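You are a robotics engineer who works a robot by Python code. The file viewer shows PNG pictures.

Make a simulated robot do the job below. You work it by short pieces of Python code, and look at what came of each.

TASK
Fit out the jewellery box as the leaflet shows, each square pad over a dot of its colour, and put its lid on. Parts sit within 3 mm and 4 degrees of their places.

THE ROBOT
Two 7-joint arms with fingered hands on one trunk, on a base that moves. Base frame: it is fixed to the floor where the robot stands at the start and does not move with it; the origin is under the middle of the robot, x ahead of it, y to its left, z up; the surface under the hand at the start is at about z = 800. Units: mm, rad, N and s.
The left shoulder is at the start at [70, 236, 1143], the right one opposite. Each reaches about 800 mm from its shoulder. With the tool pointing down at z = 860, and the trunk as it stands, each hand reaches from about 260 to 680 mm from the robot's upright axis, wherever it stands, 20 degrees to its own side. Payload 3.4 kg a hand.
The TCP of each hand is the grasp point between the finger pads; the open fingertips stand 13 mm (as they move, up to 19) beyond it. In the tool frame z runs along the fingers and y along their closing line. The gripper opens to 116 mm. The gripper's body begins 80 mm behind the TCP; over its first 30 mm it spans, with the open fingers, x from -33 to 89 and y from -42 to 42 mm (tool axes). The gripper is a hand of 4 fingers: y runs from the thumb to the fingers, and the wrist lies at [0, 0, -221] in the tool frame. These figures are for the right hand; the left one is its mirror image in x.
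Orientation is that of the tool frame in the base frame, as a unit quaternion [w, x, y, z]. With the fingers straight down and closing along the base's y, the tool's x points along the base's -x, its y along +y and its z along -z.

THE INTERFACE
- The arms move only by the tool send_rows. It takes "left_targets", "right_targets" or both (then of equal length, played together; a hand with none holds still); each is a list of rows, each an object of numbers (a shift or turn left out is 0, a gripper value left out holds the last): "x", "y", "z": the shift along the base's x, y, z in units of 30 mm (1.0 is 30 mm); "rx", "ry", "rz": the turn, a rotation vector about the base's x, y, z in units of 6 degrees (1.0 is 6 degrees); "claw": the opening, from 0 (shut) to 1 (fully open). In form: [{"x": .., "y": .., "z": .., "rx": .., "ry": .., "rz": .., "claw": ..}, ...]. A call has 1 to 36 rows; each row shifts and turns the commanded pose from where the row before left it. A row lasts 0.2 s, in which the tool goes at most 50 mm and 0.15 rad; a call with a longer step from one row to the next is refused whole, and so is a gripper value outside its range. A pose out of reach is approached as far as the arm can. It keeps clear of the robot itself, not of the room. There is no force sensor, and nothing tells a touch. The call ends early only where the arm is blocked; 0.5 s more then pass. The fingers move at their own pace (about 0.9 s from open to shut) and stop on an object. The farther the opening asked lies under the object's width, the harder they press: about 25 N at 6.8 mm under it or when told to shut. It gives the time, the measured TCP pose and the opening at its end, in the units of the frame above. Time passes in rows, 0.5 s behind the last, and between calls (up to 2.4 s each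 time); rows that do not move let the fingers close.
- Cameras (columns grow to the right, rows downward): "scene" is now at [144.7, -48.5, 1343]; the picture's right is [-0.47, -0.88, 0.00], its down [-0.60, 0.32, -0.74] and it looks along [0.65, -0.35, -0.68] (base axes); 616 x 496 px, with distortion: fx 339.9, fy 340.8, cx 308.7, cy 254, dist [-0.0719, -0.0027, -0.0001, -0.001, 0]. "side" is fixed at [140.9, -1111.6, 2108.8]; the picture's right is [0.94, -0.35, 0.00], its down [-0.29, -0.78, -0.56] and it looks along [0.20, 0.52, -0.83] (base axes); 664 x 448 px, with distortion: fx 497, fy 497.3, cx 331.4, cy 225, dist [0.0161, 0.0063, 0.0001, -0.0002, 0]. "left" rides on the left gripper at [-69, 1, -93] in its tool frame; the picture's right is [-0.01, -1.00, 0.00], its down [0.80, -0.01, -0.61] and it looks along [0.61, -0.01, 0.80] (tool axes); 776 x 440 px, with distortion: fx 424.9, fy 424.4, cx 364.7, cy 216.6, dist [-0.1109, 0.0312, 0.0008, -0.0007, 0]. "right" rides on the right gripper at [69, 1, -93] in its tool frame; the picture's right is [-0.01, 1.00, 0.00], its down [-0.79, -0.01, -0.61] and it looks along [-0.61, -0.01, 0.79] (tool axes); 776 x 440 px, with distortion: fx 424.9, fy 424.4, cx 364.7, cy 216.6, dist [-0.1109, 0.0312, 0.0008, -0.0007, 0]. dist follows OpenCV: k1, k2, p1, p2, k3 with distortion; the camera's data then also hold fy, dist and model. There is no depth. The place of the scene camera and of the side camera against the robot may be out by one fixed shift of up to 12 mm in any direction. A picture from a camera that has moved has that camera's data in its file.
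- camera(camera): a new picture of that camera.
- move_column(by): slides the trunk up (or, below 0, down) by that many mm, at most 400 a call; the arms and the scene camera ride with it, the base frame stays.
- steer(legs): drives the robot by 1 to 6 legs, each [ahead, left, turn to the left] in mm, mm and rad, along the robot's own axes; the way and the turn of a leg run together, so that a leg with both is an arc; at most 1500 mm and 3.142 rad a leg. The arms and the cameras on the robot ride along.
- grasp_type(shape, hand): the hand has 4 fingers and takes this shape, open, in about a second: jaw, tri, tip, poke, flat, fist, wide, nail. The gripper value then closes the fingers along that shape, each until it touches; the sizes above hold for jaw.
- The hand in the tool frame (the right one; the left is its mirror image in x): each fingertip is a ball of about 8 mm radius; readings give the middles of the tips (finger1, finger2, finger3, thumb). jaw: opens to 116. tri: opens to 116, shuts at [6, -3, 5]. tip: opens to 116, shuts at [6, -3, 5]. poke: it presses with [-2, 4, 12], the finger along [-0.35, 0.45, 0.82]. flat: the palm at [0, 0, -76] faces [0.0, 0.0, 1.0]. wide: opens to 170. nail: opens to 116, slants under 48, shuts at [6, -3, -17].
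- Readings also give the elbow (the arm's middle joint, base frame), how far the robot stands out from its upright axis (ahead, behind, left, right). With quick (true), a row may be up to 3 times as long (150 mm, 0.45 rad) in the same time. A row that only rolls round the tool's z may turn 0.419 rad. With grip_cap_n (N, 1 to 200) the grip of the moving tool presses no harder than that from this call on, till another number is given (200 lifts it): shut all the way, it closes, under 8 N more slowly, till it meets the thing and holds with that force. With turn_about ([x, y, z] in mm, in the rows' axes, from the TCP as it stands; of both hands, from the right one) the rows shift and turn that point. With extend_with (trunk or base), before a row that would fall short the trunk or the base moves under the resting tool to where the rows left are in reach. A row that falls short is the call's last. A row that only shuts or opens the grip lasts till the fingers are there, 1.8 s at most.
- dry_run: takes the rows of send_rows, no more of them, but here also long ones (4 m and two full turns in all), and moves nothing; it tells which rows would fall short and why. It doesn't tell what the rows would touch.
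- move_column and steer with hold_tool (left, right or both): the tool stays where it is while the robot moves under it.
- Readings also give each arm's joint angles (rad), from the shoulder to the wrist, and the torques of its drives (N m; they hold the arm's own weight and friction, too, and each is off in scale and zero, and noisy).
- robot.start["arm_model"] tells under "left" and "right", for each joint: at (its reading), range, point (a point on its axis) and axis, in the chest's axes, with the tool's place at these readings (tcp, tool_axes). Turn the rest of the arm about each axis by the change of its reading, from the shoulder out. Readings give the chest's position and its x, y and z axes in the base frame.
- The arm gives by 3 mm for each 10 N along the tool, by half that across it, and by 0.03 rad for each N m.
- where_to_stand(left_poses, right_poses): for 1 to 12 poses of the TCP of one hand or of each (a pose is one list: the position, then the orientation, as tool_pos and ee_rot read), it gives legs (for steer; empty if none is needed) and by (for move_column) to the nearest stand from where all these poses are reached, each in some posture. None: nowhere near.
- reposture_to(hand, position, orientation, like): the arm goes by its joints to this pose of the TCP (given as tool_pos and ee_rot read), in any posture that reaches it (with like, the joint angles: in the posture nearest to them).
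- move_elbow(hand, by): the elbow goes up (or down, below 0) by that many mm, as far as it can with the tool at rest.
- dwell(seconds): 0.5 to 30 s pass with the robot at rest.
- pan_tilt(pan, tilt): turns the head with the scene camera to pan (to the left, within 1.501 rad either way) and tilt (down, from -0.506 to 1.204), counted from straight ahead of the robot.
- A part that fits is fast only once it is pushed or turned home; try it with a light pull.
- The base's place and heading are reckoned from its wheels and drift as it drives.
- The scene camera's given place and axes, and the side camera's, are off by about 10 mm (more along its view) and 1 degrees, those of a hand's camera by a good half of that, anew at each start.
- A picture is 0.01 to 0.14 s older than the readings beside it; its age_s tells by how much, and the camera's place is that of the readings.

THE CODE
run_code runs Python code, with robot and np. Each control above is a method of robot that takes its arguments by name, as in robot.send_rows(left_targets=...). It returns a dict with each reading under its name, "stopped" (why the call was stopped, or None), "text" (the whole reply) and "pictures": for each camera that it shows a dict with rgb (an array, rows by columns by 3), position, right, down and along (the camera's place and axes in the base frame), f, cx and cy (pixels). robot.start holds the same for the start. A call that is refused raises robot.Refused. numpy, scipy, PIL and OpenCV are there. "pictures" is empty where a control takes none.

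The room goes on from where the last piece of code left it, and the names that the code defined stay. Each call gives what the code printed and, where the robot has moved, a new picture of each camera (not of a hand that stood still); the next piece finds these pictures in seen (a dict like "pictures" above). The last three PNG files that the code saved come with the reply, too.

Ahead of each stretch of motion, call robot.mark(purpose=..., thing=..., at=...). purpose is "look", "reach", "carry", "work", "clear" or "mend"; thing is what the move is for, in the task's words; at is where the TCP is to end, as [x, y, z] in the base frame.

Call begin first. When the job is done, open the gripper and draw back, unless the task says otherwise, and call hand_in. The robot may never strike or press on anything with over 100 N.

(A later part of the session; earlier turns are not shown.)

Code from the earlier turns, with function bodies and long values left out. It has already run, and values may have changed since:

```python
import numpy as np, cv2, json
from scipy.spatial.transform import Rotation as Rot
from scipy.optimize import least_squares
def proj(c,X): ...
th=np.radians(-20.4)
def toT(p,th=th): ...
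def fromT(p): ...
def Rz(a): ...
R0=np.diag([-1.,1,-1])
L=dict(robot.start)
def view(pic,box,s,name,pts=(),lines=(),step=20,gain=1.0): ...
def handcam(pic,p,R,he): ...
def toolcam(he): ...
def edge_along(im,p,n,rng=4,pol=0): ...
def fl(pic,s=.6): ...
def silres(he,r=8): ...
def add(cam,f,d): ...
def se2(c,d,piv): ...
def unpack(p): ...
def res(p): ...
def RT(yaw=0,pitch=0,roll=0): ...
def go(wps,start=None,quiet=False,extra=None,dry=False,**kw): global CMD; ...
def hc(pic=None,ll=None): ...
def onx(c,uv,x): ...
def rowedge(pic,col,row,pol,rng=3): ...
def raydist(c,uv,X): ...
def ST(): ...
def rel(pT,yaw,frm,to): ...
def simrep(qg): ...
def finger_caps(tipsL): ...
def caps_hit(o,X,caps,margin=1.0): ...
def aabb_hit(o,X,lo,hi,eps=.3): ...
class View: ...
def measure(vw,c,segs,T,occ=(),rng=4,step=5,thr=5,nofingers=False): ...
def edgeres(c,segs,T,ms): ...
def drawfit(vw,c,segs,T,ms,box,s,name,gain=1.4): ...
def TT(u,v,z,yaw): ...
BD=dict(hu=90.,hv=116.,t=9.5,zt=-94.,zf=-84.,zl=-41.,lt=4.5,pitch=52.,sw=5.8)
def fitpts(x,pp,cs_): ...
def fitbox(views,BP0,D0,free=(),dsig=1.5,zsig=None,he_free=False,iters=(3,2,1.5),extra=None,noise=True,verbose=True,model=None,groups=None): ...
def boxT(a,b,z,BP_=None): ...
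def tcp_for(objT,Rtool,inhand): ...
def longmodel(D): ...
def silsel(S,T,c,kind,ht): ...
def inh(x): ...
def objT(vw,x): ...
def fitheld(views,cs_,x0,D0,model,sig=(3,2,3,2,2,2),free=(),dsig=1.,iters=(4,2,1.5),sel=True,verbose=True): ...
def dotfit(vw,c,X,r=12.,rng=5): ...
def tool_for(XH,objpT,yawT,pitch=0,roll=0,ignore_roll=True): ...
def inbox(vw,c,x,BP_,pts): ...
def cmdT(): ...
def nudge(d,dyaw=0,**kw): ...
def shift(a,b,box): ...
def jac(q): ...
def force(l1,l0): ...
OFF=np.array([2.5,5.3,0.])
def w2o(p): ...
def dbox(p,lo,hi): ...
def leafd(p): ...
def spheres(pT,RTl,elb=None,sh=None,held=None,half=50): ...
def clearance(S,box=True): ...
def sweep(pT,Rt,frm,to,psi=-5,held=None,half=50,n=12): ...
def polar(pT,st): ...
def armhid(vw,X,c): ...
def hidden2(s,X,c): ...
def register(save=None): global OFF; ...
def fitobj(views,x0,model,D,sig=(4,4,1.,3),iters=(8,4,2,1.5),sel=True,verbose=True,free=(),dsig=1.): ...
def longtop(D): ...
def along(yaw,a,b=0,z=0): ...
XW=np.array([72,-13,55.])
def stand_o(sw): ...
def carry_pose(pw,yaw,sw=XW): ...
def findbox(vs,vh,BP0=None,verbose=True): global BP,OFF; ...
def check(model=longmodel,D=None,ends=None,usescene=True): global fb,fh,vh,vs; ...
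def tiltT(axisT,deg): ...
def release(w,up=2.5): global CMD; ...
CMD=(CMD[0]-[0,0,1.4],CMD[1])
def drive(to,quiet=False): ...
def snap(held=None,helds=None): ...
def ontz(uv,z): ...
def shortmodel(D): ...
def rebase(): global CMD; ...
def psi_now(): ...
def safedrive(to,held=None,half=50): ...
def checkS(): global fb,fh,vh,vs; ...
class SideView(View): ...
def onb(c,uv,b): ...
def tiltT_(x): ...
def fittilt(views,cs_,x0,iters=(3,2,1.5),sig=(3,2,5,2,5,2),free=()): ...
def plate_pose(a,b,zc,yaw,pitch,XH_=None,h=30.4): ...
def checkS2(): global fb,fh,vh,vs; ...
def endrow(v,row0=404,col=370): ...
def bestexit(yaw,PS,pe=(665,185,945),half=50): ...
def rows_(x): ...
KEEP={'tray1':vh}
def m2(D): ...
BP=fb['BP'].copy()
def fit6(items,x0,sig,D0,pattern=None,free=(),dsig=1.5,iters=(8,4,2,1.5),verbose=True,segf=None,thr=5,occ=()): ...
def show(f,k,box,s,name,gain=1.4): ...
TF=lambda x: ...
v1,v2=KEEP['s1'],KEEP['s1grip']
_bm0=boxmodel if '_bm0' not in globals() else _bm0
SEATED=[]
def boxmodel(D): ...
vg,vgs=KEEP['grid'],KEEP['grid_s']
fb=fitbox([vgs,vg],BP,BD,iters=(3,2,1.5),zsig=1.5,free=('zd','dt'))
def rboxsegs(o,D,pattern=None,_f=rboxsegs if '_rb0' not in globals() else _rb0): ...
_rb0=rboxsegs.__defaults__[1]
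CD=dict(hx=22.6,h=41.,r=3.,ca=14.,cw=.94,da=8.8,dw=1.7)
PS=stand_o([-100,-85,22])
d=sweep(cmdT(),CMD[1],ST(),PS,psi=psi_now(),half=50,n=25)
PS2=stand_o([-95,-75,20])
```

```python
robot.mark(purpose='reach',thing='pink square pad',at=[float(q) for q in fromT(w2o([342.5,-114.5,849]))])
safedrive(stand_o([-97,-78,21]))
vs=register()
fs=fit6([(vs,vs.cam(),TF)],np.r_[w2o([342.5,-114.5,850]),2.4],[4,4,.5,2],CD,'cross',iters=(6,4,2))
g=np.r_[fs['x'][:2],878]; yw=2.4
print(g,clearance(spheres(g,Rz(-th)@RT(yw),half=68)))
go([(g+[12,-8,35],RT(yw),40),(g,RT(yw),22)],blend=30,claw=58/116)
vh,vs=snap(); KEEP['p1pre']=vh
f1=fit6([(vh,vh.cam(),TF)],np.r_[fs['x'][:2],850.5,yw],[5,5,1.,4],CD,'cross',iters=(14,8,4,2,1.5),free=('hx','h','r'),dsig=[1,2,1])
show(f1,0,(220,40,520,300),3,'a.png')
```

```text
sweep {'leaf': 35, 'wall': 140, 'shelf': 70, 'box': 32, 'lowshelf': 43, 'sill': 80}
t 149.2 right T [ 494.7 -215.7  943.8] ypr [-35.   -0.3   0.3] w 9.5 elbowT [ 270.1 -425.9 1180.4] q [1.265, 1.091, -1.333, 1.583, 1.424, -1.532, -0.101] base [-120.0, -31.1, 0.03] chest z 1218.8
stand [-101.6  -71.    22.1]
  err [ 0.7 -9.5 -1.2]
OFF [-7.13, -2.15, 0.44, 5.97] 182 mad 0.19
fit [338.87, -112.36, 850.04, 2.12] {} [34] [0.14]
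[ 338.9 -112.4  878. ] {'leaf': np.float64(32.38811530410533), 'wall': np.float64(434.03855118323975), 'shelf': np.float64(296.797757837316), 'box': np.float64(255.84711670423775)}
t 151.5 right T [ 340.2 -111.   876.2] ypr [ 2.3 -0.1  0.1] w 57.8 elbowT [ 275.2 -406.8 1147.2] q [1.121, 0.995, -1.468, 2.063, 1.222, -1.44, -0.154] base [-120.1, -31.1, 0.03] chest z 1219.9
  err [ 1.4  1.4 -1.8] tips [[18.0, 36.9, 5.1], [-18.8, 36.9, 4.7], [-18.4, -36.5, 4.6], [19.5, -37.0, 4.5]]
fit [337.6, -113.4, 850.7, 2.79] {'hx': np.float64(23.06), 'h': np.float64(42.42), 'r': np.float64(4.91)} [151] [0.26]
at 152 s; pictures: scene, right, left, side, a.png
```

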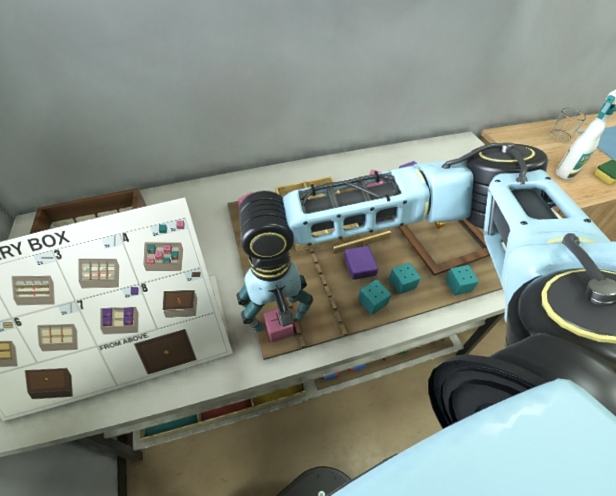

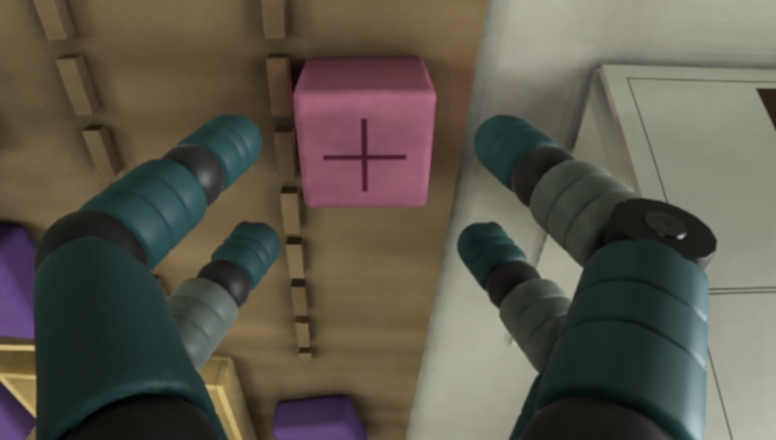

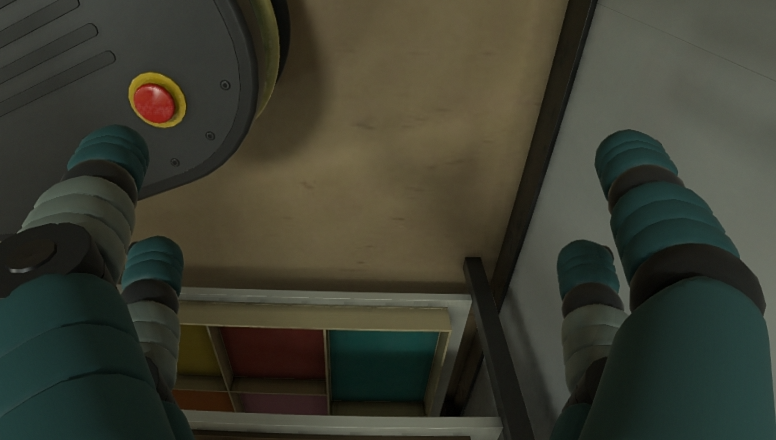

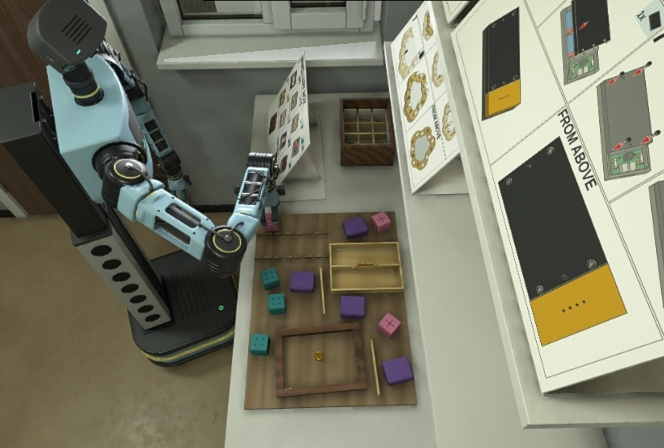

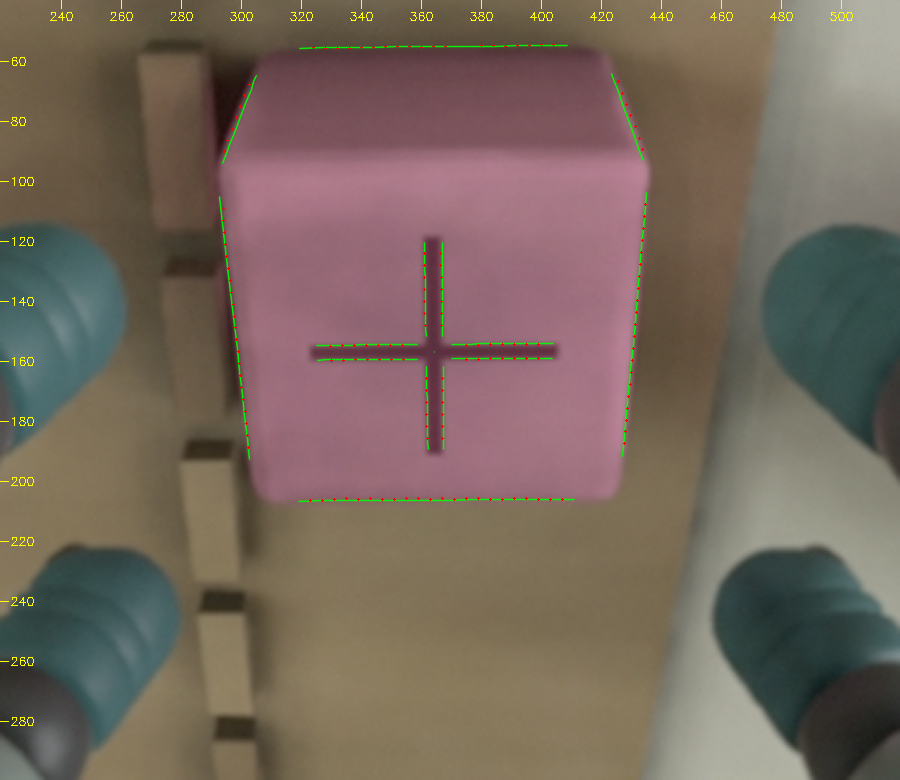

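```python
x=f1['x']; g=np.array([x[0],x[1],x[2]-1.5]); yw=2.65
go([(g,RT(yw))],v=10,extra=[{'x':0.},{'claw':0.}],grip_cap_n=12)
HELD=((-25,-25,-4),(25,25,42)),((-26,-26,-5),(26,26,43))
vh,vs=snap(*HELD); KEEP['p1grip']=vh
def TH(v): return lambda x:objT(v,x)
CD.update(f1['D'])
fh=fit6([(vh,vh.cam(),TH(vh))],[0,0,-1.5,0,0,0],[3,3,3,3,1,1],CD,'cross',iters=(10,6,3,2,1.5))
show(fh,0,(240,60,500,320),3,'a.png')
```

```text
t 154.4 right T [ 339.6 -112.1  847.4] ypr [ 2.3 -0.1  0.1] w 40.3 elbowT [ 276.3 -402.6 1137.6] q [1.068, 0.976, -1.497, 2.019, 1.161, -1.381, -0.161] base [-120.1, -31.1, 0.03] chest z 1219.9
  err [ 2.   1.3 -1.8] tips [[18.5, 29.4, 5.1], [-18.5, 28.9, 4.6], [-18.3, -28.1, 4.9], [18.7, -27.5, 4.7]]
fit [0.07, 0.64, -3.56, 0.28, 0.33, -0.03] {} [130] [0.15]
at 154 s; pictures: scene, right, side, a.png
```

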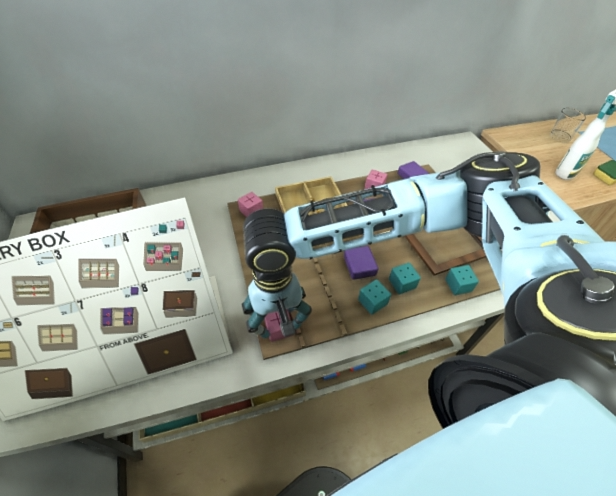

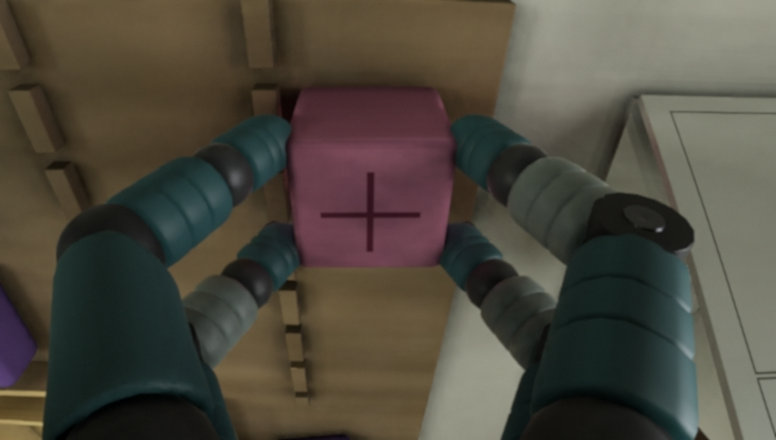

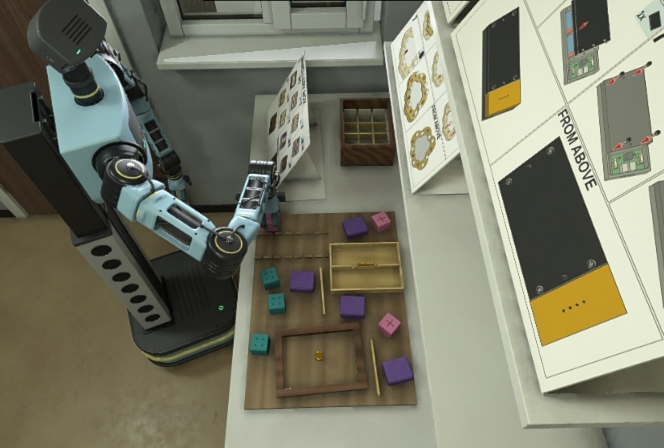

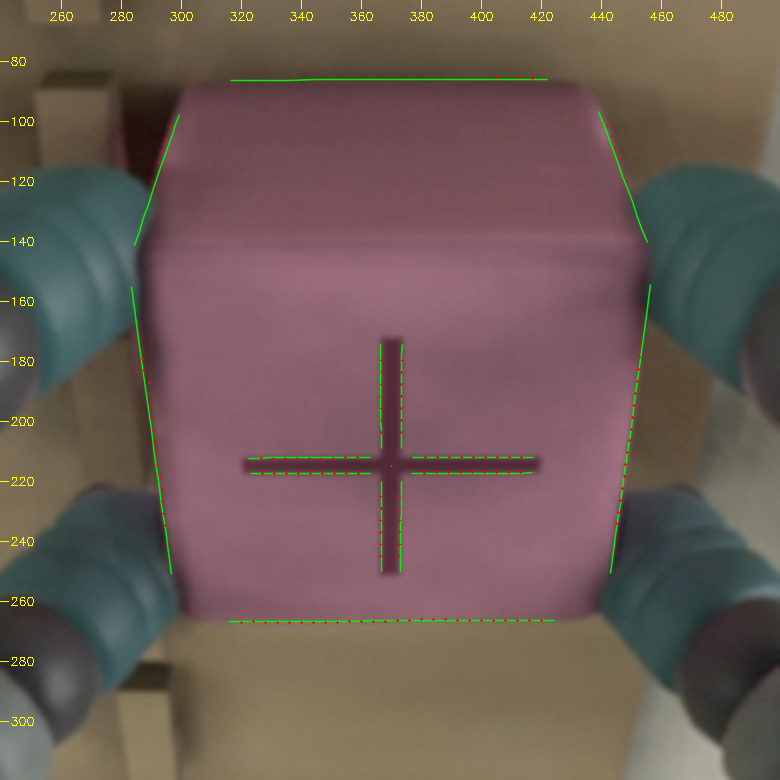

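```python
def blob(v,q,rad):
    im=v.pic['rgb'].astype(float); q=np.array(q,float)
    for it in range(3):
        x0,y0=int(round(q[0])),int(round(q[1])); R_=int(np.ceil(rad))+2
        P=im[y0-R_:y0+R_+1,x0-R_:x0+R_+1]; yy,xx=np.mgrid[y0-R_:y0+R_+1,x0-R_:x0+R_+1]; d=np.hypot(xx-q[0],yy-q[1])
        g=P[...,1]+P[...,2]-.6*P[...,0]; ring=(d>rad)&(d<rad+2)
        A=np.c_[np.ones(ring.sum()),xx[ring]-x0,yy[ring]-y0]; k=np.linalg.lstsq(A,g[ring],rcond=None)[0]
        w=np.maximum(k[0]+k[1]*(xx-x0)+k[2]*(yy-y0)-g,0); w=np.maximum(w-.2*w[d<=rad].max(),0)*(d<=rad)
        q=np.array([(w*xx).sum(),(w*yy).sum()])/w.sum()
    return q
def dotpose(v,x0,rad,da=8.75):
    c=v.cam(); Rm,tm=TT(*x0); P=np.array([[1,1,0],[1,-1,0],[-1,-1,0],[-1,1,0.]])
    q=np.array([blob(v,proj(c,Rm@(p*da)+tm),rad) for p in P])
    s=least_squares(lambda y:(proj(c,(P*y[3])@TT(y[0],y[1],x0[2],y[2])[0].T+TT(y[0],y[1],x0[2],y[2])[1])-q).ravel(),[x0[0],x0[1],x0[3],da])
    return s.x,np.abs(s.fun).max()
for rep in range(3):
  _,vs=snap()
  for x0 in([344.5,-313.4,851,17],[368,-393.3,851,5],[328.5,-510.7,851,-4.5]):
    x0=np.r_[w2o(x0[:3]),x0[3]]
    fs=fit6([(vs,vs.cam(),TF)],x0,[4,4,.01,3],CD,None,iters=(8,5,3,2),free=('hx','h'),verbose=False)
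    y,e=dotpose(vs,fs['x'],2.6); print(fs['x'].round(2).tolist(),round(fs['D']['hx'],2),round(fs['D']['h'],2),y.round(2).tolist(),round(e,2))
for r in (2,3,4,5):
    D=dict(CD); D['r']=r
    f2=fit6([(v1,v1.cam(),TF)],[342,-315.,851,17],[4,4,.01,4],D,None,free=('hx','h'),dsig=3)
    y,e=dotpose(v1,f2['x'],6); print('  dots',y.round(2).tolist(),round(e,2))
vp,vgp=KEEP['p1pre'],KEEP['p1grip']
for r in (2,3,4,5):
    D=dict(CD); D['r']=r
    fit6([(vp,vp.cam(),TF)],f1['x'],[5,5,.01,4],D,'cross',iters=(4,2,1.5),free=('hx','h'),dsig=3)
```

```text
[343.72, -311.84, 851.0, 17.4] 23.11 42.15 [343.69, -311.73, 18.07, 8.67] 0.04
[367.7, -391.5, 851.0, 5.27] 23.08 42.32 [367.8, -391.44, 4.83, 8.75] 0.1
[326.77, -508.52, 851.0, -4.59] 23.5 42.37 [328.01, -508.85, -3.74, 8.75] 0.07
[343.72, -311.85, 851.0, 17.53] 23.1 42.15 [343.68, -311.72, 18.1, 8.65] 0.04
[367.7, -391.56, 851.0, 5.27] 23.06 42.29 [367.85, -391.45, 4.9, 8.79] 0.11
[326.79, -508.54, 851.0, -4.6] 23.5 42.37 [328.0, -508.85, -3.6, 8.76] 0.08
[343.72, -311.83, 851.0, 17.46] 23.09 42.16 [343.67, -311.69, 17.89, 8.66] 0.03
[367.73, -391.53, 851.0, 5.26] 23.1 42.3 [367.84, -391.43, 4.92, 8.77] 0.1
[326.87, -508.54, 851.0, -4.61] 23.52 42.36 [327.99, -508.83, -3.71, 8.78] 0.07
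fit [342.37, -314.09, 851.0, 16.67] {'hx': np.float64(22.36), 'h': np.float64(39.75)} [61] [0.15]
  dots [342.09, -315.23, 17.28, 8.72] 0.06
fit [342.25, -314.6, 851.0, 16.6] {'hx': np.float64(22.68), 'h': np.float64(40.4)} [59] [0.15]
  dots [342.09, -315.23, 17.28, 8.72] 0.06
fit [342.12, -315.13, 851.0, 16.62] {'hx': np.float64(22.97), 'h': np.float64(41.08)} [57] [0.18]
  dots [342.09, -315.23, 17.28, 8.72] 0.06
fit [342.01, -315.66, 851.0, 16.53] {'hx': np.float64(23.26), 'h': np.float64(41.77)} [55] [0.16]
  dots [342.09, -315.23, 17.28, 8.72] 0.06
fit [337.65, -113.38, 850.7, 2.77] {'hx': np.float64(22.63), 'h': np.float64(41.73)} [145] [0.2]
fit [337.64, -113.4, 850.7, 2.83] {'hx': np.float64(22.8), 'h': np.float64(41.91)} [142] [0.23]
fit [337.58, -113.39, 850.7, 2.81] {'hx': np.float64(22.91), 'h': np.float64(42.23)} [153] [0.29]
fit [337.61, -113.4, 850.7, 2.79] {'hx': np.float64(23.08), 'h': np.float64(42.54)} [151] [0.26]
at 154 s; pictures: none, as the robot has not moved
```

```python
CD=dict(hx=22.92,h=42.,r=4.,ca=13.7,cw=.94,da=8.72,dw=1.7)
fh=fit6([(vgp,vgp.cam(),TH(vgp))],[0,.6,-3.3,.3,0,0],[3,3,3,3,.3,.3],CD,'cross',iters=(4,2,1.5)); XH=fh['x'].copy()
def cubepts(XH,D=None):
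    D=D or CD; Ri,ti=inh(XH); hy=D.get('hy',D['hx'])
    return [tuple(Ri@[sx*(D['hx']-2),sy*(hy-2),z]+ti) for sx in(1,-1) for sy in(1,-1) for z in(-2,-D['h']+2)]
HL=cubepts(XH)
pc,yc=carry_pose((655,262,953),-.7)
d=sweep(pc,RT(yc),ST(),stand_o(XW),psi=psi_now(),held=HL,half=62,n=25); print(pc,yc,d,polar(pc,ST()))
assert d['leaf']>=26 and d['box']>=12
robot.mark(purpose='carry',thing='pink square pad',at=[float(q) for q in fromT(w2o([652.8,268,853]))])
p=cmdT()
go([(p+[0,0,22],None,16),(p+[8,-3,62],None,30),(pc,RT(yc),42)],blend=30)
safedrive(stand_o(XW),held=HL,half=62)
vh,vs=snap(*HELD); fb=findbox(vs,View(vh.pic,L,held=HELD[0]))
def checkC(pattern,D=None,sig=(1,1,1,2,1,1),zsig=1.,verbose=True):
    """pad against the box, both from the same hand picture"""
    global fb,fh,vh,vs
    D=D or CD
    vh,vs=snap(*HELD); fb=fitbox([vs,vh],BP,BD,iters=(6,3,2,1.5),zsig=zsig,verbose=verbose)
    c=fb['cams'][1]; fh=fit6([(vh,c,TH(vh))],XH,sig,D,pattern,iters=(4,2,1.5),verbose=verbose)
    Ro,to=objT(vh,fh['x']); Rb,tb=TT(*fb['BP']); Rr=Rb.T@Ro; top=Rb.T@(to-tb); bot=top+Rr@[0,0,-D['h']]
    print('top',top.round(2).tolist(),'bottom',bot.round(2).tolist(),'ypr',Rot.from_matrix(Rr).as_euler('ZYX',degrees=True).round(2).tolist(),'tq',L['right_joint torques'])
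    return top,bot,Rr
E=checkC('cross')
drawfit(vh,fb['cams'][1],fb['S'],TT(*fb['BP']),fb['MS'][1],(0,0,776,440),1.6,'a.png',1.6);
```

```text
fit [-0.28, 0.67, -3.04, 0.27, 0.42, 0.07] {} [129] [0.19]
[ 537.2 -156.6  953. ] -33.581126614607534 {'leaf': 38, 'wall': 127, 'shelf': 60, 'box': 14, 'lowshelf': 38, 'sill': 72} (500, -10)
t 157.0 right T [ 536.9 -156.1  950.1] ypr [-33.7  -0.    0.2] w 40.3 elbowT [ 304.5 -361.2 1171.4] q [1.314, 0.812, -1.314, 1.276, 1.382, -1.581, -0.164] base [-120.1, -31.1, 0.03] chest z 1219.6
  err [-0.3  0.5 -2.9] tips [[18.5, 29.4, 5.1], [-18.5, 28.9, 4.6], [-18.3, -28.1, 4.9], [18.7, -27.5, 4.7]]
sweep {'leaf': 38, 'wall': 127, 'shelf': 60, 'box': 14, 'lowshelf': 38, 'sill': 72}
t 159.3 right T [653.8 255.2 948.2] ypr [-1.3 -0.4  0.2] w 40.3 elbowT [ 564.8  -43.5 1175.7] q [1.314, 0.813, -1.314, 1.279, 1.377, -1.578, -0.162] base [56.7, -40.7, 0.59] chest z 1219.0
stand [ 67.3 -18.4  54.2]
  err [-0.3  6.7 -4.8]
box [[654.02, 249.78, 896.84, -0.63]] {} n [145, 419] mad [0.18, 0.14]
box [[653.97, 249.79, 896.55, -0.64]] {} n [130, 429] mad [0.18, 0.16]
fit [-0.56, 0.63, -3.05, 0.15, 0.74, -0.04] {} [153] [0.12]
top [0.27, 6.0, 54.71] bottom [0.04, 6.12, 12.72] ypr [-0.5, 0.32, 0.15] tq [9.23, 1.65, 5.29, 0.86, -0.01, -0.02, 0.05]
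at 159 s; pictures: scene, right, left, side, a.png
```

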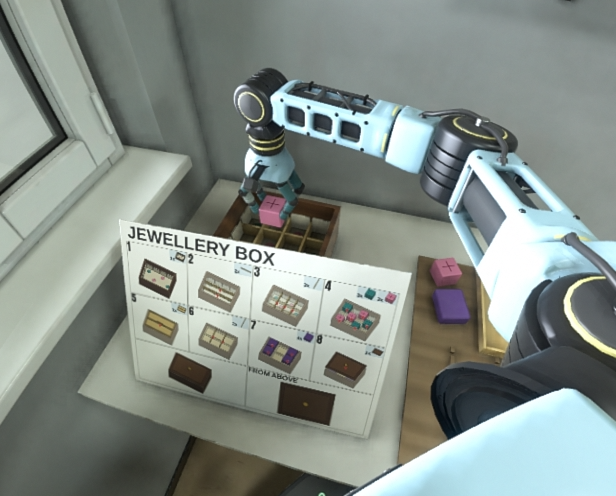

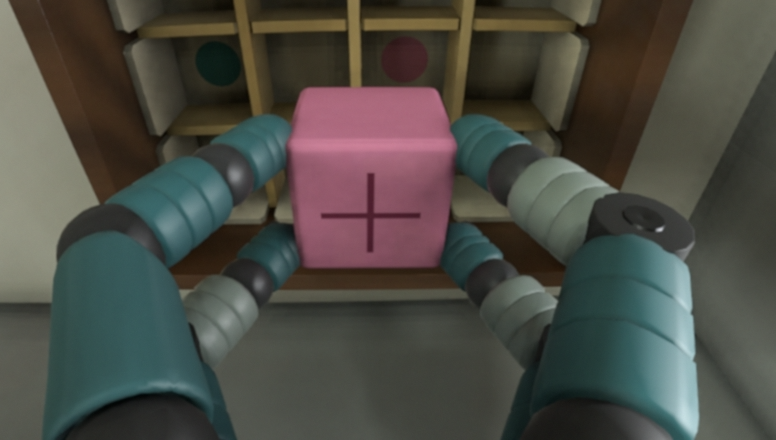

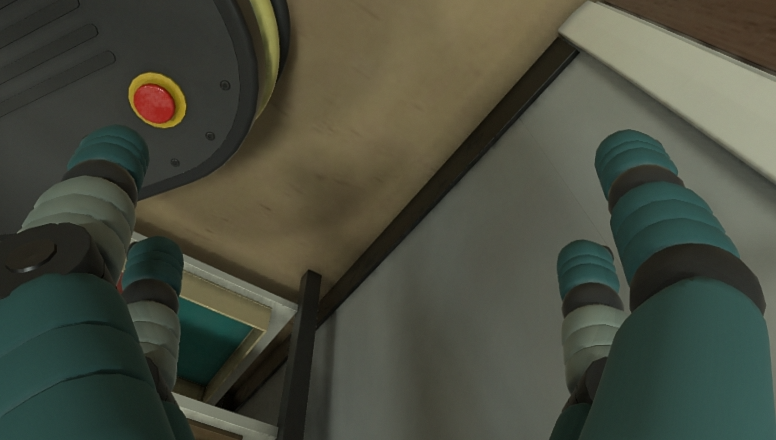

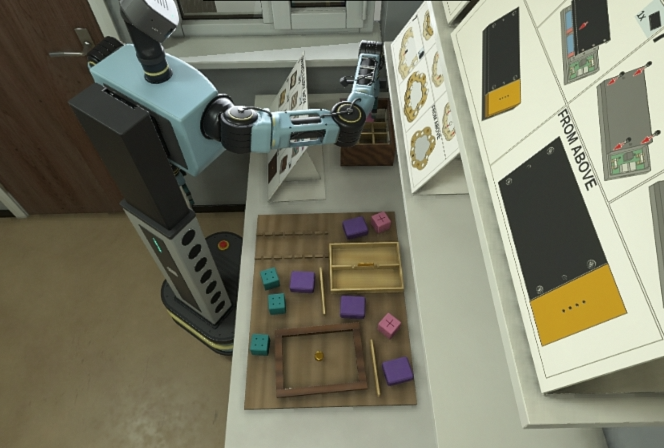

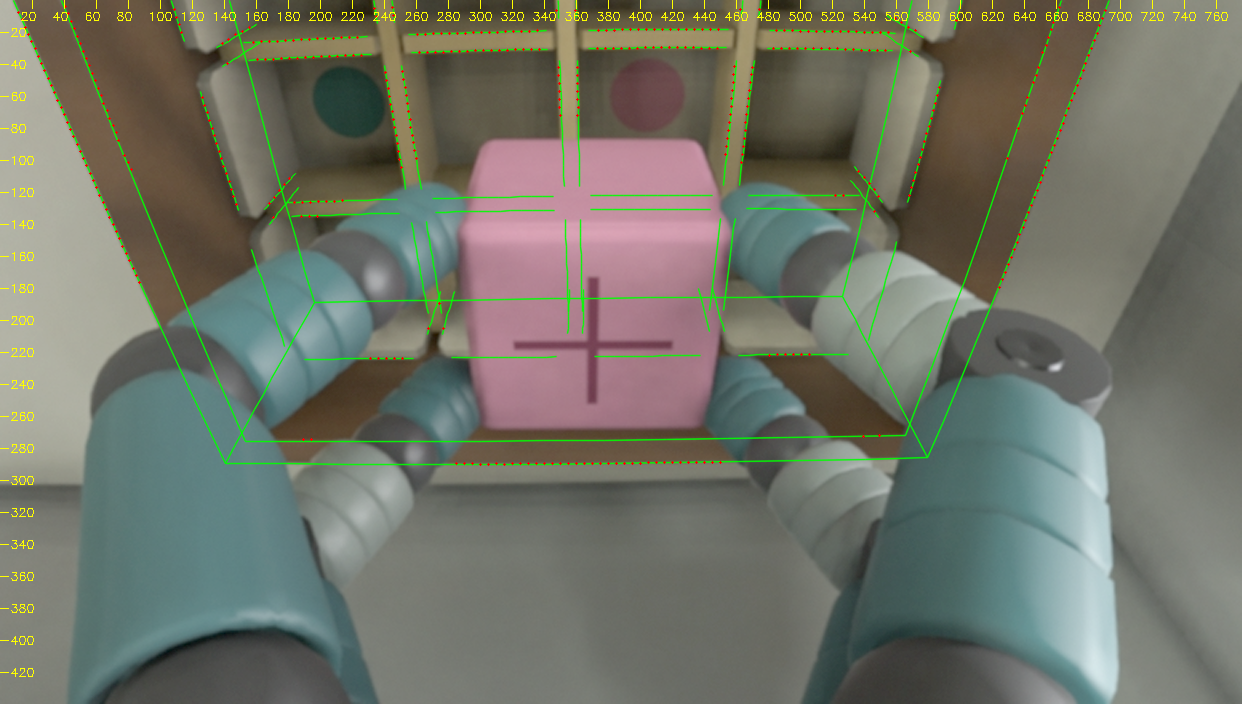

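```python
def goal(pt_obj,pt_box,ypr=(0,0,0)):
    """commanded tool pose that brings the held thing's point pt_obj to pt_box, from the last check"""
    Ro,to=objT(vh,fh['x']); Rb,tb=TT(*fb['BP']); Rd=Rb@Rot.from_euler('ZYX',ypr,degrees=True).as_matrix()
    td=Rb@np.array(pt_box,float)+tb-Rd@np.array(pt_obj,float); dR=Rd@Ro.T
    return toT(CMD[0]+(td+dR@(vh.p-to))-vh.p),dR@CMD[1]
PT=BD['pitch']; BOT=(0,0,-42.)
XH=fh['x'].copy()
p1,R=goal(BOT,(0,PT/2-2,-5),(0,.3,0)); p2,R=goal(BOT,(0,PT/2,-50),(0,.3,0)); print(p1,p2,cmdT())
go([(p1,R,20),(p2,R,14)],blend=12)
BP=fb['BP'].copy(); BP[2]=899.5
E=checkC('cross',zsig=2)
```

```text
[653.9 273.2 935.3] [653.9 275.2 890.3] [653.8 255.2 953. ]
t 160.9 right T [653.7 274.2 887.4] ypr [-0.8 -0.3  0.2] w 40.3 elbowT [ 553.8  -13.8 1150.9] q [1.23, 0.693, -1.335, 1.101, 1.326, -1.461, -0.22] base [56.7, -40.7, 0.59] chest z 1220.2
  err [-0.2 -1.1 -2.9] tips [[18.5, 29.4, 5.1], [-18.5, 28.9, 4.6], [-18.3, -28.1, 4.9], [18.7, -27.5, 4.7]]
box [[653.86, 249.44, 900.03, -0.59]] {} n [107, 516] mad [0.14, 0.23]
fit [-1.06, 0.59, -2.9, 0.12, 0.72, -0.1] {} [150] [0.12]
top [0.85, 26.39, -6.84] bottom [0.54, 26.42, -48.84] ypr [-0.12, 0.41, 0.04] tq [9.19, 1.02, 4.72, 0.54, -0.05, 0.04, -0.05]
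at 161 s; pictures: scene, right, side
```

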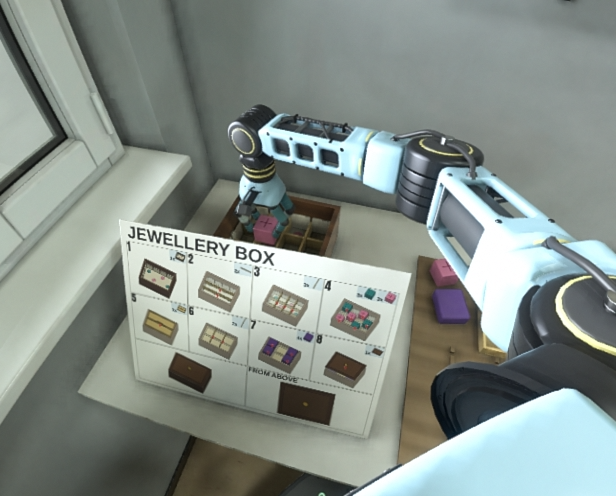

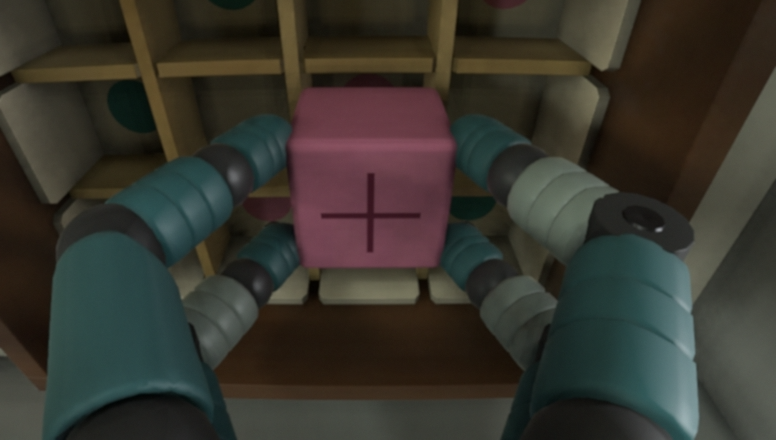

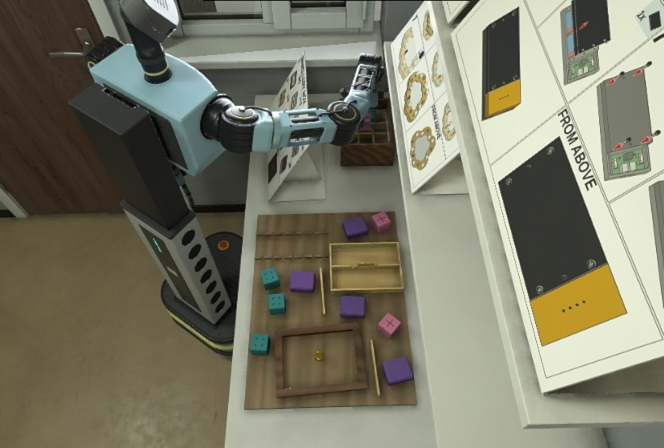

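```python
BP=fb['BP'].copy()
p1,R=goal(BOT,(0.1,PT/2,-52),(0,.3,0)); p2,R=goal(BOT,(0.1,PT/2,-66),(0,.3,0))
go([(p1,R,6),(p2,R,7)],blend=1)
E=checkC('cross',zsig=2)
```

```text
t 162.2 right T [653.5 273.1 871.9] ypr [-0.8 -0.4  0.3] w 40.3 elbowT [ 553.1  -14.9 1142.9] q [1.199, 0.682, -1.339, 1.086, 1.314, -1.426, -0.225] base [56.7, -40.7, 0.59] chest z 1220.2
  err [ 0.1 -1.8 -1.2] tips [[18.5, 29.4, 5.1], [-18.5, 28.9, 4.6], [-18.6, -27.5, 4.3], [18.7, -27.5, 4.7]]
box [[654.27, 249.89, 901.01, -0.6]] {} n [110, 448] mad [0.14, 0.34]
fit [-0.62, 0.48, -2.97, 0.17, 0.72, -0.45] {} [118] [0.09]
top [-0.53, 25.51, -24.9] bottom [-0.74, 25.35, -66.9] ypr [-0.01, 0.29, -0.23] tq [8.99, 1.01, 4.53, 0.66, 0.01, -0.05, -0.02]
at 162 s; pictures: scene, right, side
```

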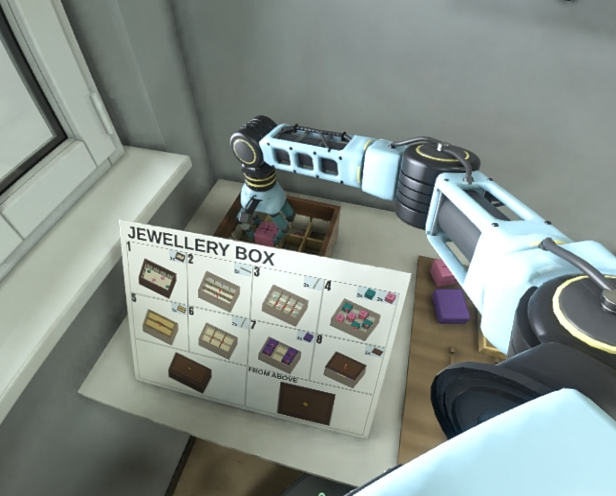

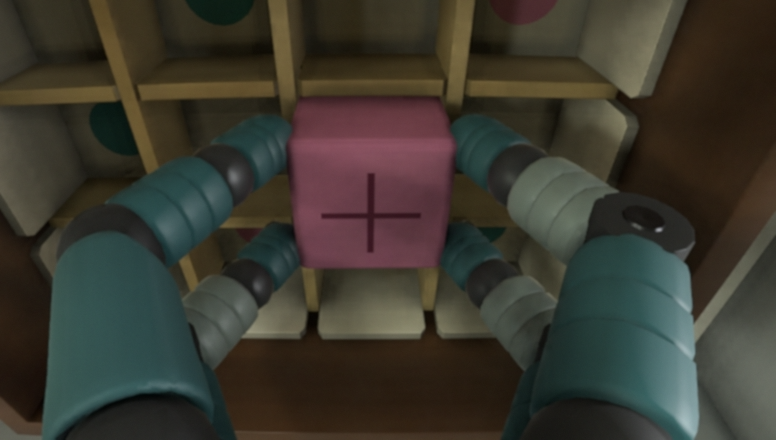

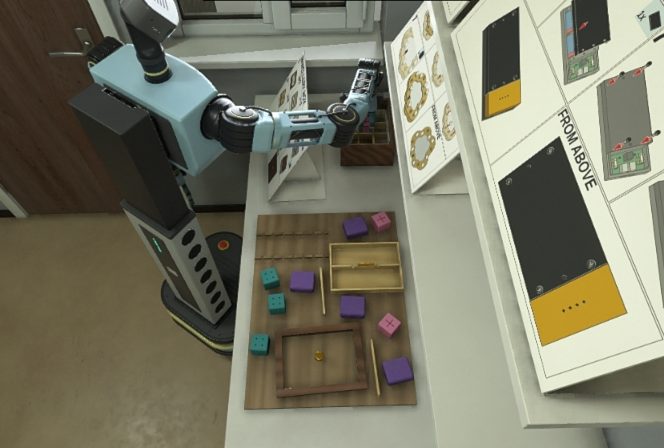

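```python
nudge([.3,.3,-14],v=7)
E=checkC('cross',zsig=2)
p=cmdT(); robot.mark(purpose='clear',thing='pink square pad',at=[float(q) for q in fromT(p+[0,0,90])])
release(52,0)
vh,vs=snap(); SEATED.append((0,PT/2))
def seatfit(vh,vs,a,b,pattern,z=-44.6,D=None,ypr=(0,0,0),sig=(2,2,5,3,3,3),iters=(10,6,3,2,1.5),occ=None):
    global fb,fc
    D=D or CD
    fb=fitbox([vs,vh],BP,BD,iters=(6,3,2,1.5),zsig=2); Rb,tb=TT(*fb['BP'])
    Tf=lambda x:(Rb@Rot.from_euler('ZYX',x[3:6],degrees=True).as_matrix(),Rb@np.array(x[:3])+tb)
    def sf(o,D_): return [(a_,b_,p_,ok and min(a_[2],b_[2])>-8) for a_,b_,p_,ok in rboxsegs(o,D_,pattern)]
    fc=fit6([(vh,fb['cams'][1],Tf)],[a,b,z,*ypr],sig,D,pattern,iters=iters,segf=sf); return fc
fc=seatfit(vh,vs,0,PT/2,'cross'); show(fc,0,(200,40,560,340),3,'a.png',1.6)
```

```text
t 163.3 right T [653.7 274.  857.1] ypr [-0.8 -0.3  0.2] w 40.3 elbowT [ 548.   -10.1 1135.2] q [1.18, 0.661, -1.34, 1.045, 1.307, -1.398, -0.241] base [56.7, -40.7, 0.59] chest z 1220.2
  err [-0.  -1.2 -2. ] tips [[18.8, 27.9, 4.5], [-18.5, 28.9, 4.6], [-18.6, -27.5, 4.3], [18.7, -27.5, 4.7]]
box [[654.12, 249.59, 901.34, -0.55]] {} n [90, 435] mad [0.17, 0.23]
fit [-0.77, 0.37, -2.85, 0.25, 0.68, -0.42] {} [116] [0.14]
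top [0.09, 26.01, -39.36] bottom [-0.15, 25.82, -81.36] ypr [-0.04, 0.33, -0.26] tq [9.28, 1.87, 4.39, 1.11, -0.06, 0.05, 0.04]
width 51.2
box [[654.06, 249.59, 901.32, -0.55]] {} n [87, 434] mad [0.15, 0.27]
fit [0.46, 25.66, -45.4, 0.5, 0.26, 0.1] {} [129] [0.15]
at 165 s; pictures: scene, right, side, a.png
```

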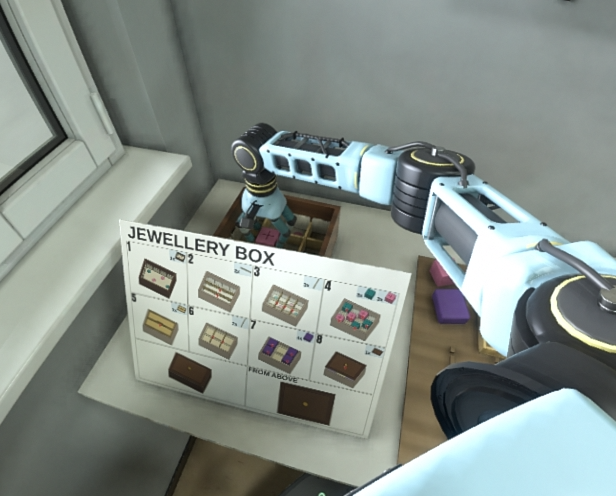

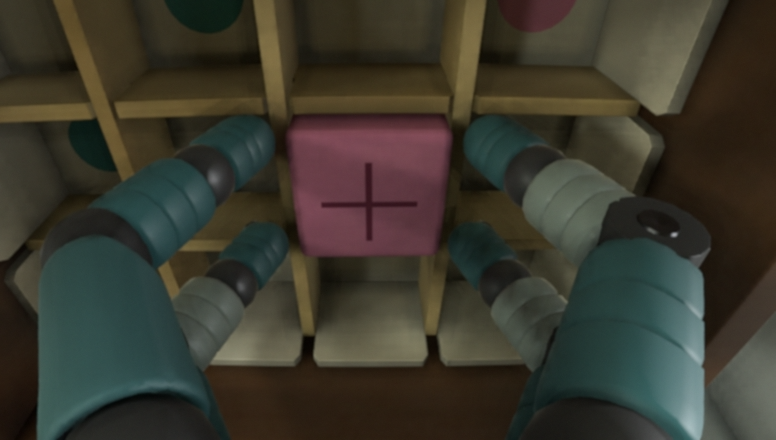

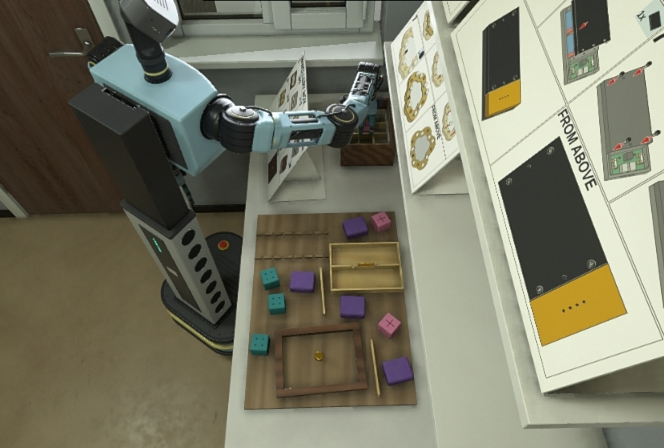

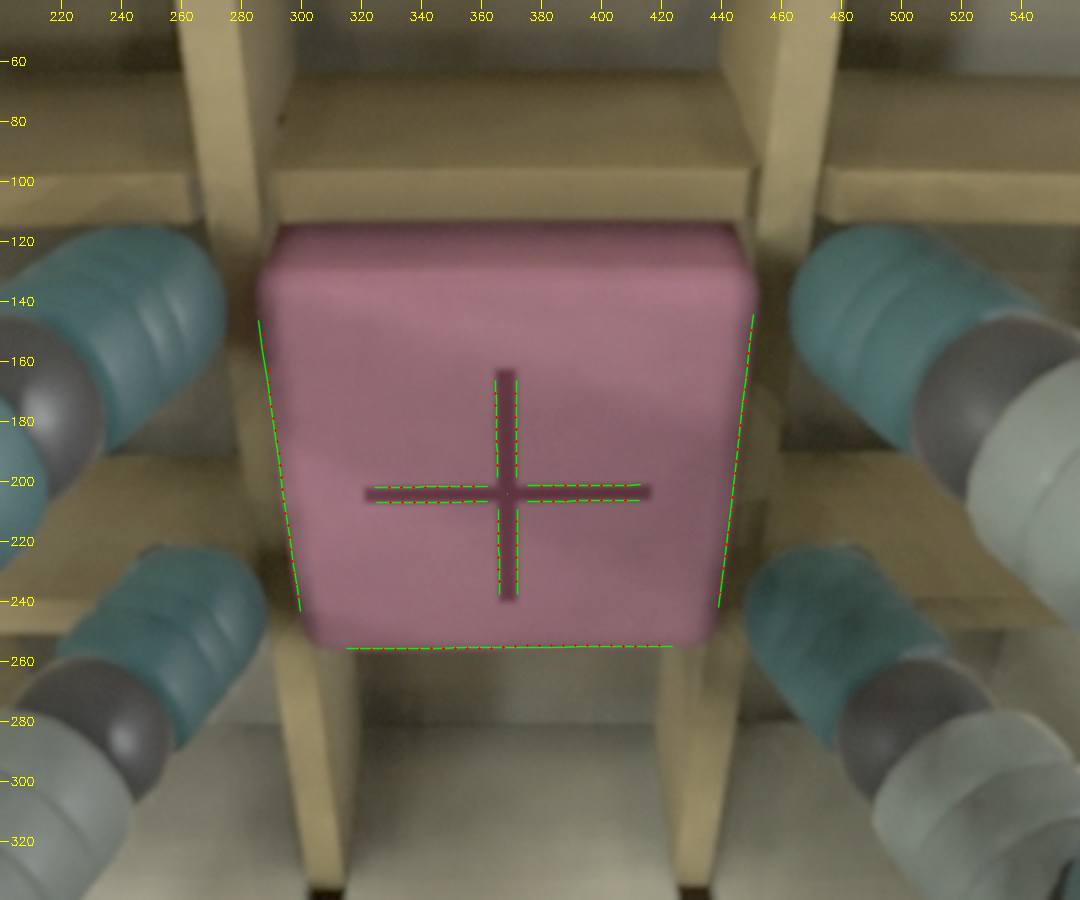

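```python
BP=fb['BP'].copy()
def bestyaw(v,p,pattern=None,D=None,period=90):
    D=D or CD; out=[]
    for y0 in np.arange(0,period,15):
        f=fit6([(v,v.cam(),TF)],np.r_[p,y0],[5,5,.3,10],D,pattern,iters=(8,5,3,2),verbose=False)
        r=edgeres(v.cam(),f['S'][0],TF(f['x']),f['MS'][0]); out.append((int((np.abs(r)<.5).sum()),f['x'].round(1).tolist(),f))
    out.sort(key=lambda q:-q[0]); print([o[:2] for o in out[:3]]); return out[0][2]
f=bestyaw(vs,w2o([681,-124.8,851])); show(f,0,(410,240,480,310),10,'a.png')
print(OFF)
for PSw in ([62,-32,27],[55,-35,25],[40,-40,28]):
    PS=stand_o(PSw); print(polar((681,-125,850),PSw))
    for pe,yw in [((655,200,945),0),((655,200,945),15)]: bestexit(yw,PS,pe,half=64)
```

```text
[(0, [683.0, -117.0, 851.0, 0.0]), (0, [683.0, -117.0, 851.0, 15.0]), (0, [683.0, -117.0, 851.0, 30.0])]
[1.8 7.1 0.1]
(460, -16)
(array([686.4, -98.6, 945. ]), np.float64(-27.13665588286498)) {'leaf': 90, 'wall': 92, 'shelf': 66, 'box': 32, 'lowshelf': 37, 'sill': 41}
(array([686.4, -98.6, 945. ]), np.float64(-12.136655882864979)) {'leaf': 92, 'wall': 90, 'shelf': 66, 'box': 32, 'lowshelf': 37, 'sill': 41}
(475, -13)
(array([ 676.5, -123.3,  945. ]), np.float64(-29.13665588286498)) {'leaf': 90, 'wall': 96, 'shelf': 66, 'box': 32, 'lowshelf': 40, 'sill': 42}
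(array([ 676.5, -123.3,  945. ]), np.float64(-14.136655882864979)) {'leaf': 92, 'wall': 94, 'shelf': 66, 'box': 32, 'lowshelf': 40, 'sill': 42}
(480, -17)
(array([665.6, -95.7, 945. ]), np.float64(-26.13665588286498)) {'leaf': 90, 'wall': 106, 'shelf': 66, 'box': 32, 'lowshelf': 43, 'sill': 51}
(array([665.6, -95.7, 945. ]), np.float64(-11.136655882864979)) {'leaf': 92, 'wall': 104, 'shelf': 66, 'box': 32, 'lowshelf': 43, 'sill': 51}
at 165 s; pictures: a.png
```

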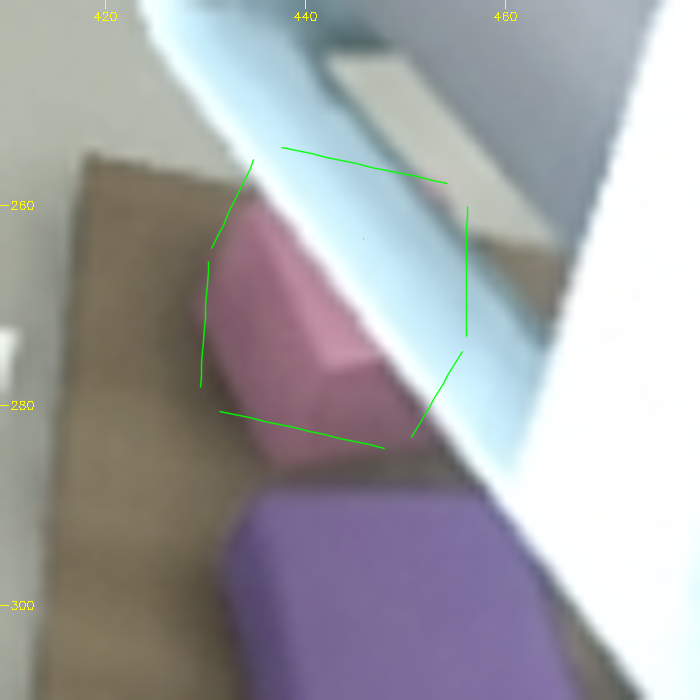

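```python
vq=KEEP['grid_s']
f=bestyaw(vq,[682,-120,851]); show(f,0,(420,240,490,330),8,'a.png')
```

```text
[(17, [677.9, -123.8, 851.0, 25.7]), (16, [677.8, -123.6, 851.0, 21.7]), (13, [678.8, -124.0, 851.0, 32.9])]
at 165 s; pictures: a.png
```

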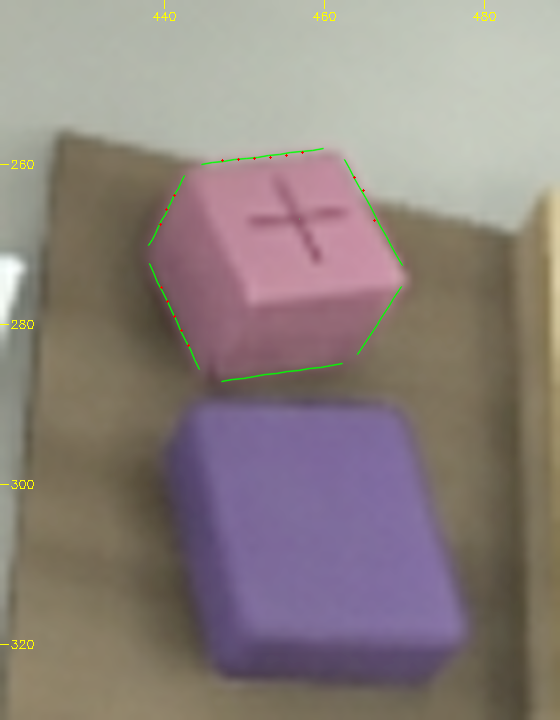

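```python
def grip_pose(x,pitch=0,dx=0,dz=-9.3,dy=0):
    R=RT(x[3],pitch); return np.array(x[:3])+along(x[3],dx,dy,dz)-toT(R@[0,0,4.8]),R
def xh_of(x,p,R):
    Ro,to=TT(*x); Ri=R.T@Ro; return np.r_[R.T@(to-fromT(p)),Rot.from_matrix(R0.T@Ri).as_euler('ZYX',degrees=True)]
PSw=[55,-36,25]; PS=stand_o(PSw); pe=np.array([655,198,945.]); Re=RT(54,-10)
print(sweep(pe,Re,ST(),PS,psi=-8,half=66,n=25))
p=cmdT()
go([(p+[0,0,20],None,16),(p+[0,0,62],None,32),(pe,Re,42)],blend=25,w=.14,claw=58/116,claw_at=(.5,1))
robot.mark(purpose='reach',thing='pink square pad',at=[float(q) for q in fromT(w2o([677,-128,847]))])
safedrive(PS,half=66)
vs=register()
print(w2o([677,-128,851]))
vh,vs=snap()
```

```text
{'leaf': 111, 'wall': 110, 'shelf': 69, 'box': 29, 'lowshelf': 40, 'sill': 43}
t 167.7 right T [654.6 196.2 942. ] ypr [ 54.  -10.4   0.2] w 57.1 elbowT [ 571.6 -135.6 1178. ] q [1.204, 1.157, -1.3, 1.703, 1.326, -1.365, -1.028] base [56.7, -40.7, 0.59] chest z 1220.1
  err [-0.4 -1.8 -3. ] tips [[19.7, 36.1, 4.7], [-18.8, 36.2, 4.9], [-18.8, -36.7, 5.2], [19.0, -36.5, 3.7]]
sweep {'leaf': 112, 'wall': 110, 'shelf': 65, 'box': 29, 'lowshelf': 40, 'sill': 43}
t 169.7 right T [ 673.7 -124.6  943.3] ypr [ 25.1 -10.3   0. ] w 57.1 elbowT [ 442.2 -375.5 1178.2] q [1.204, 1.155, -1.3, 1.702, 1.326, -1.365, -1.03] base [45.7, -51.3, 0.083] chest z 1220.0
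stand [ 60.7 -32.2  25.2]
  err [-5.8  3.7 -1.7]
OFF [-1.97, -2.03, 0.92, 0.01] 183 mad 0.28
[ 676.5 -120.1  851. ]
at 170 s; pictures: scene, right, left, side
```

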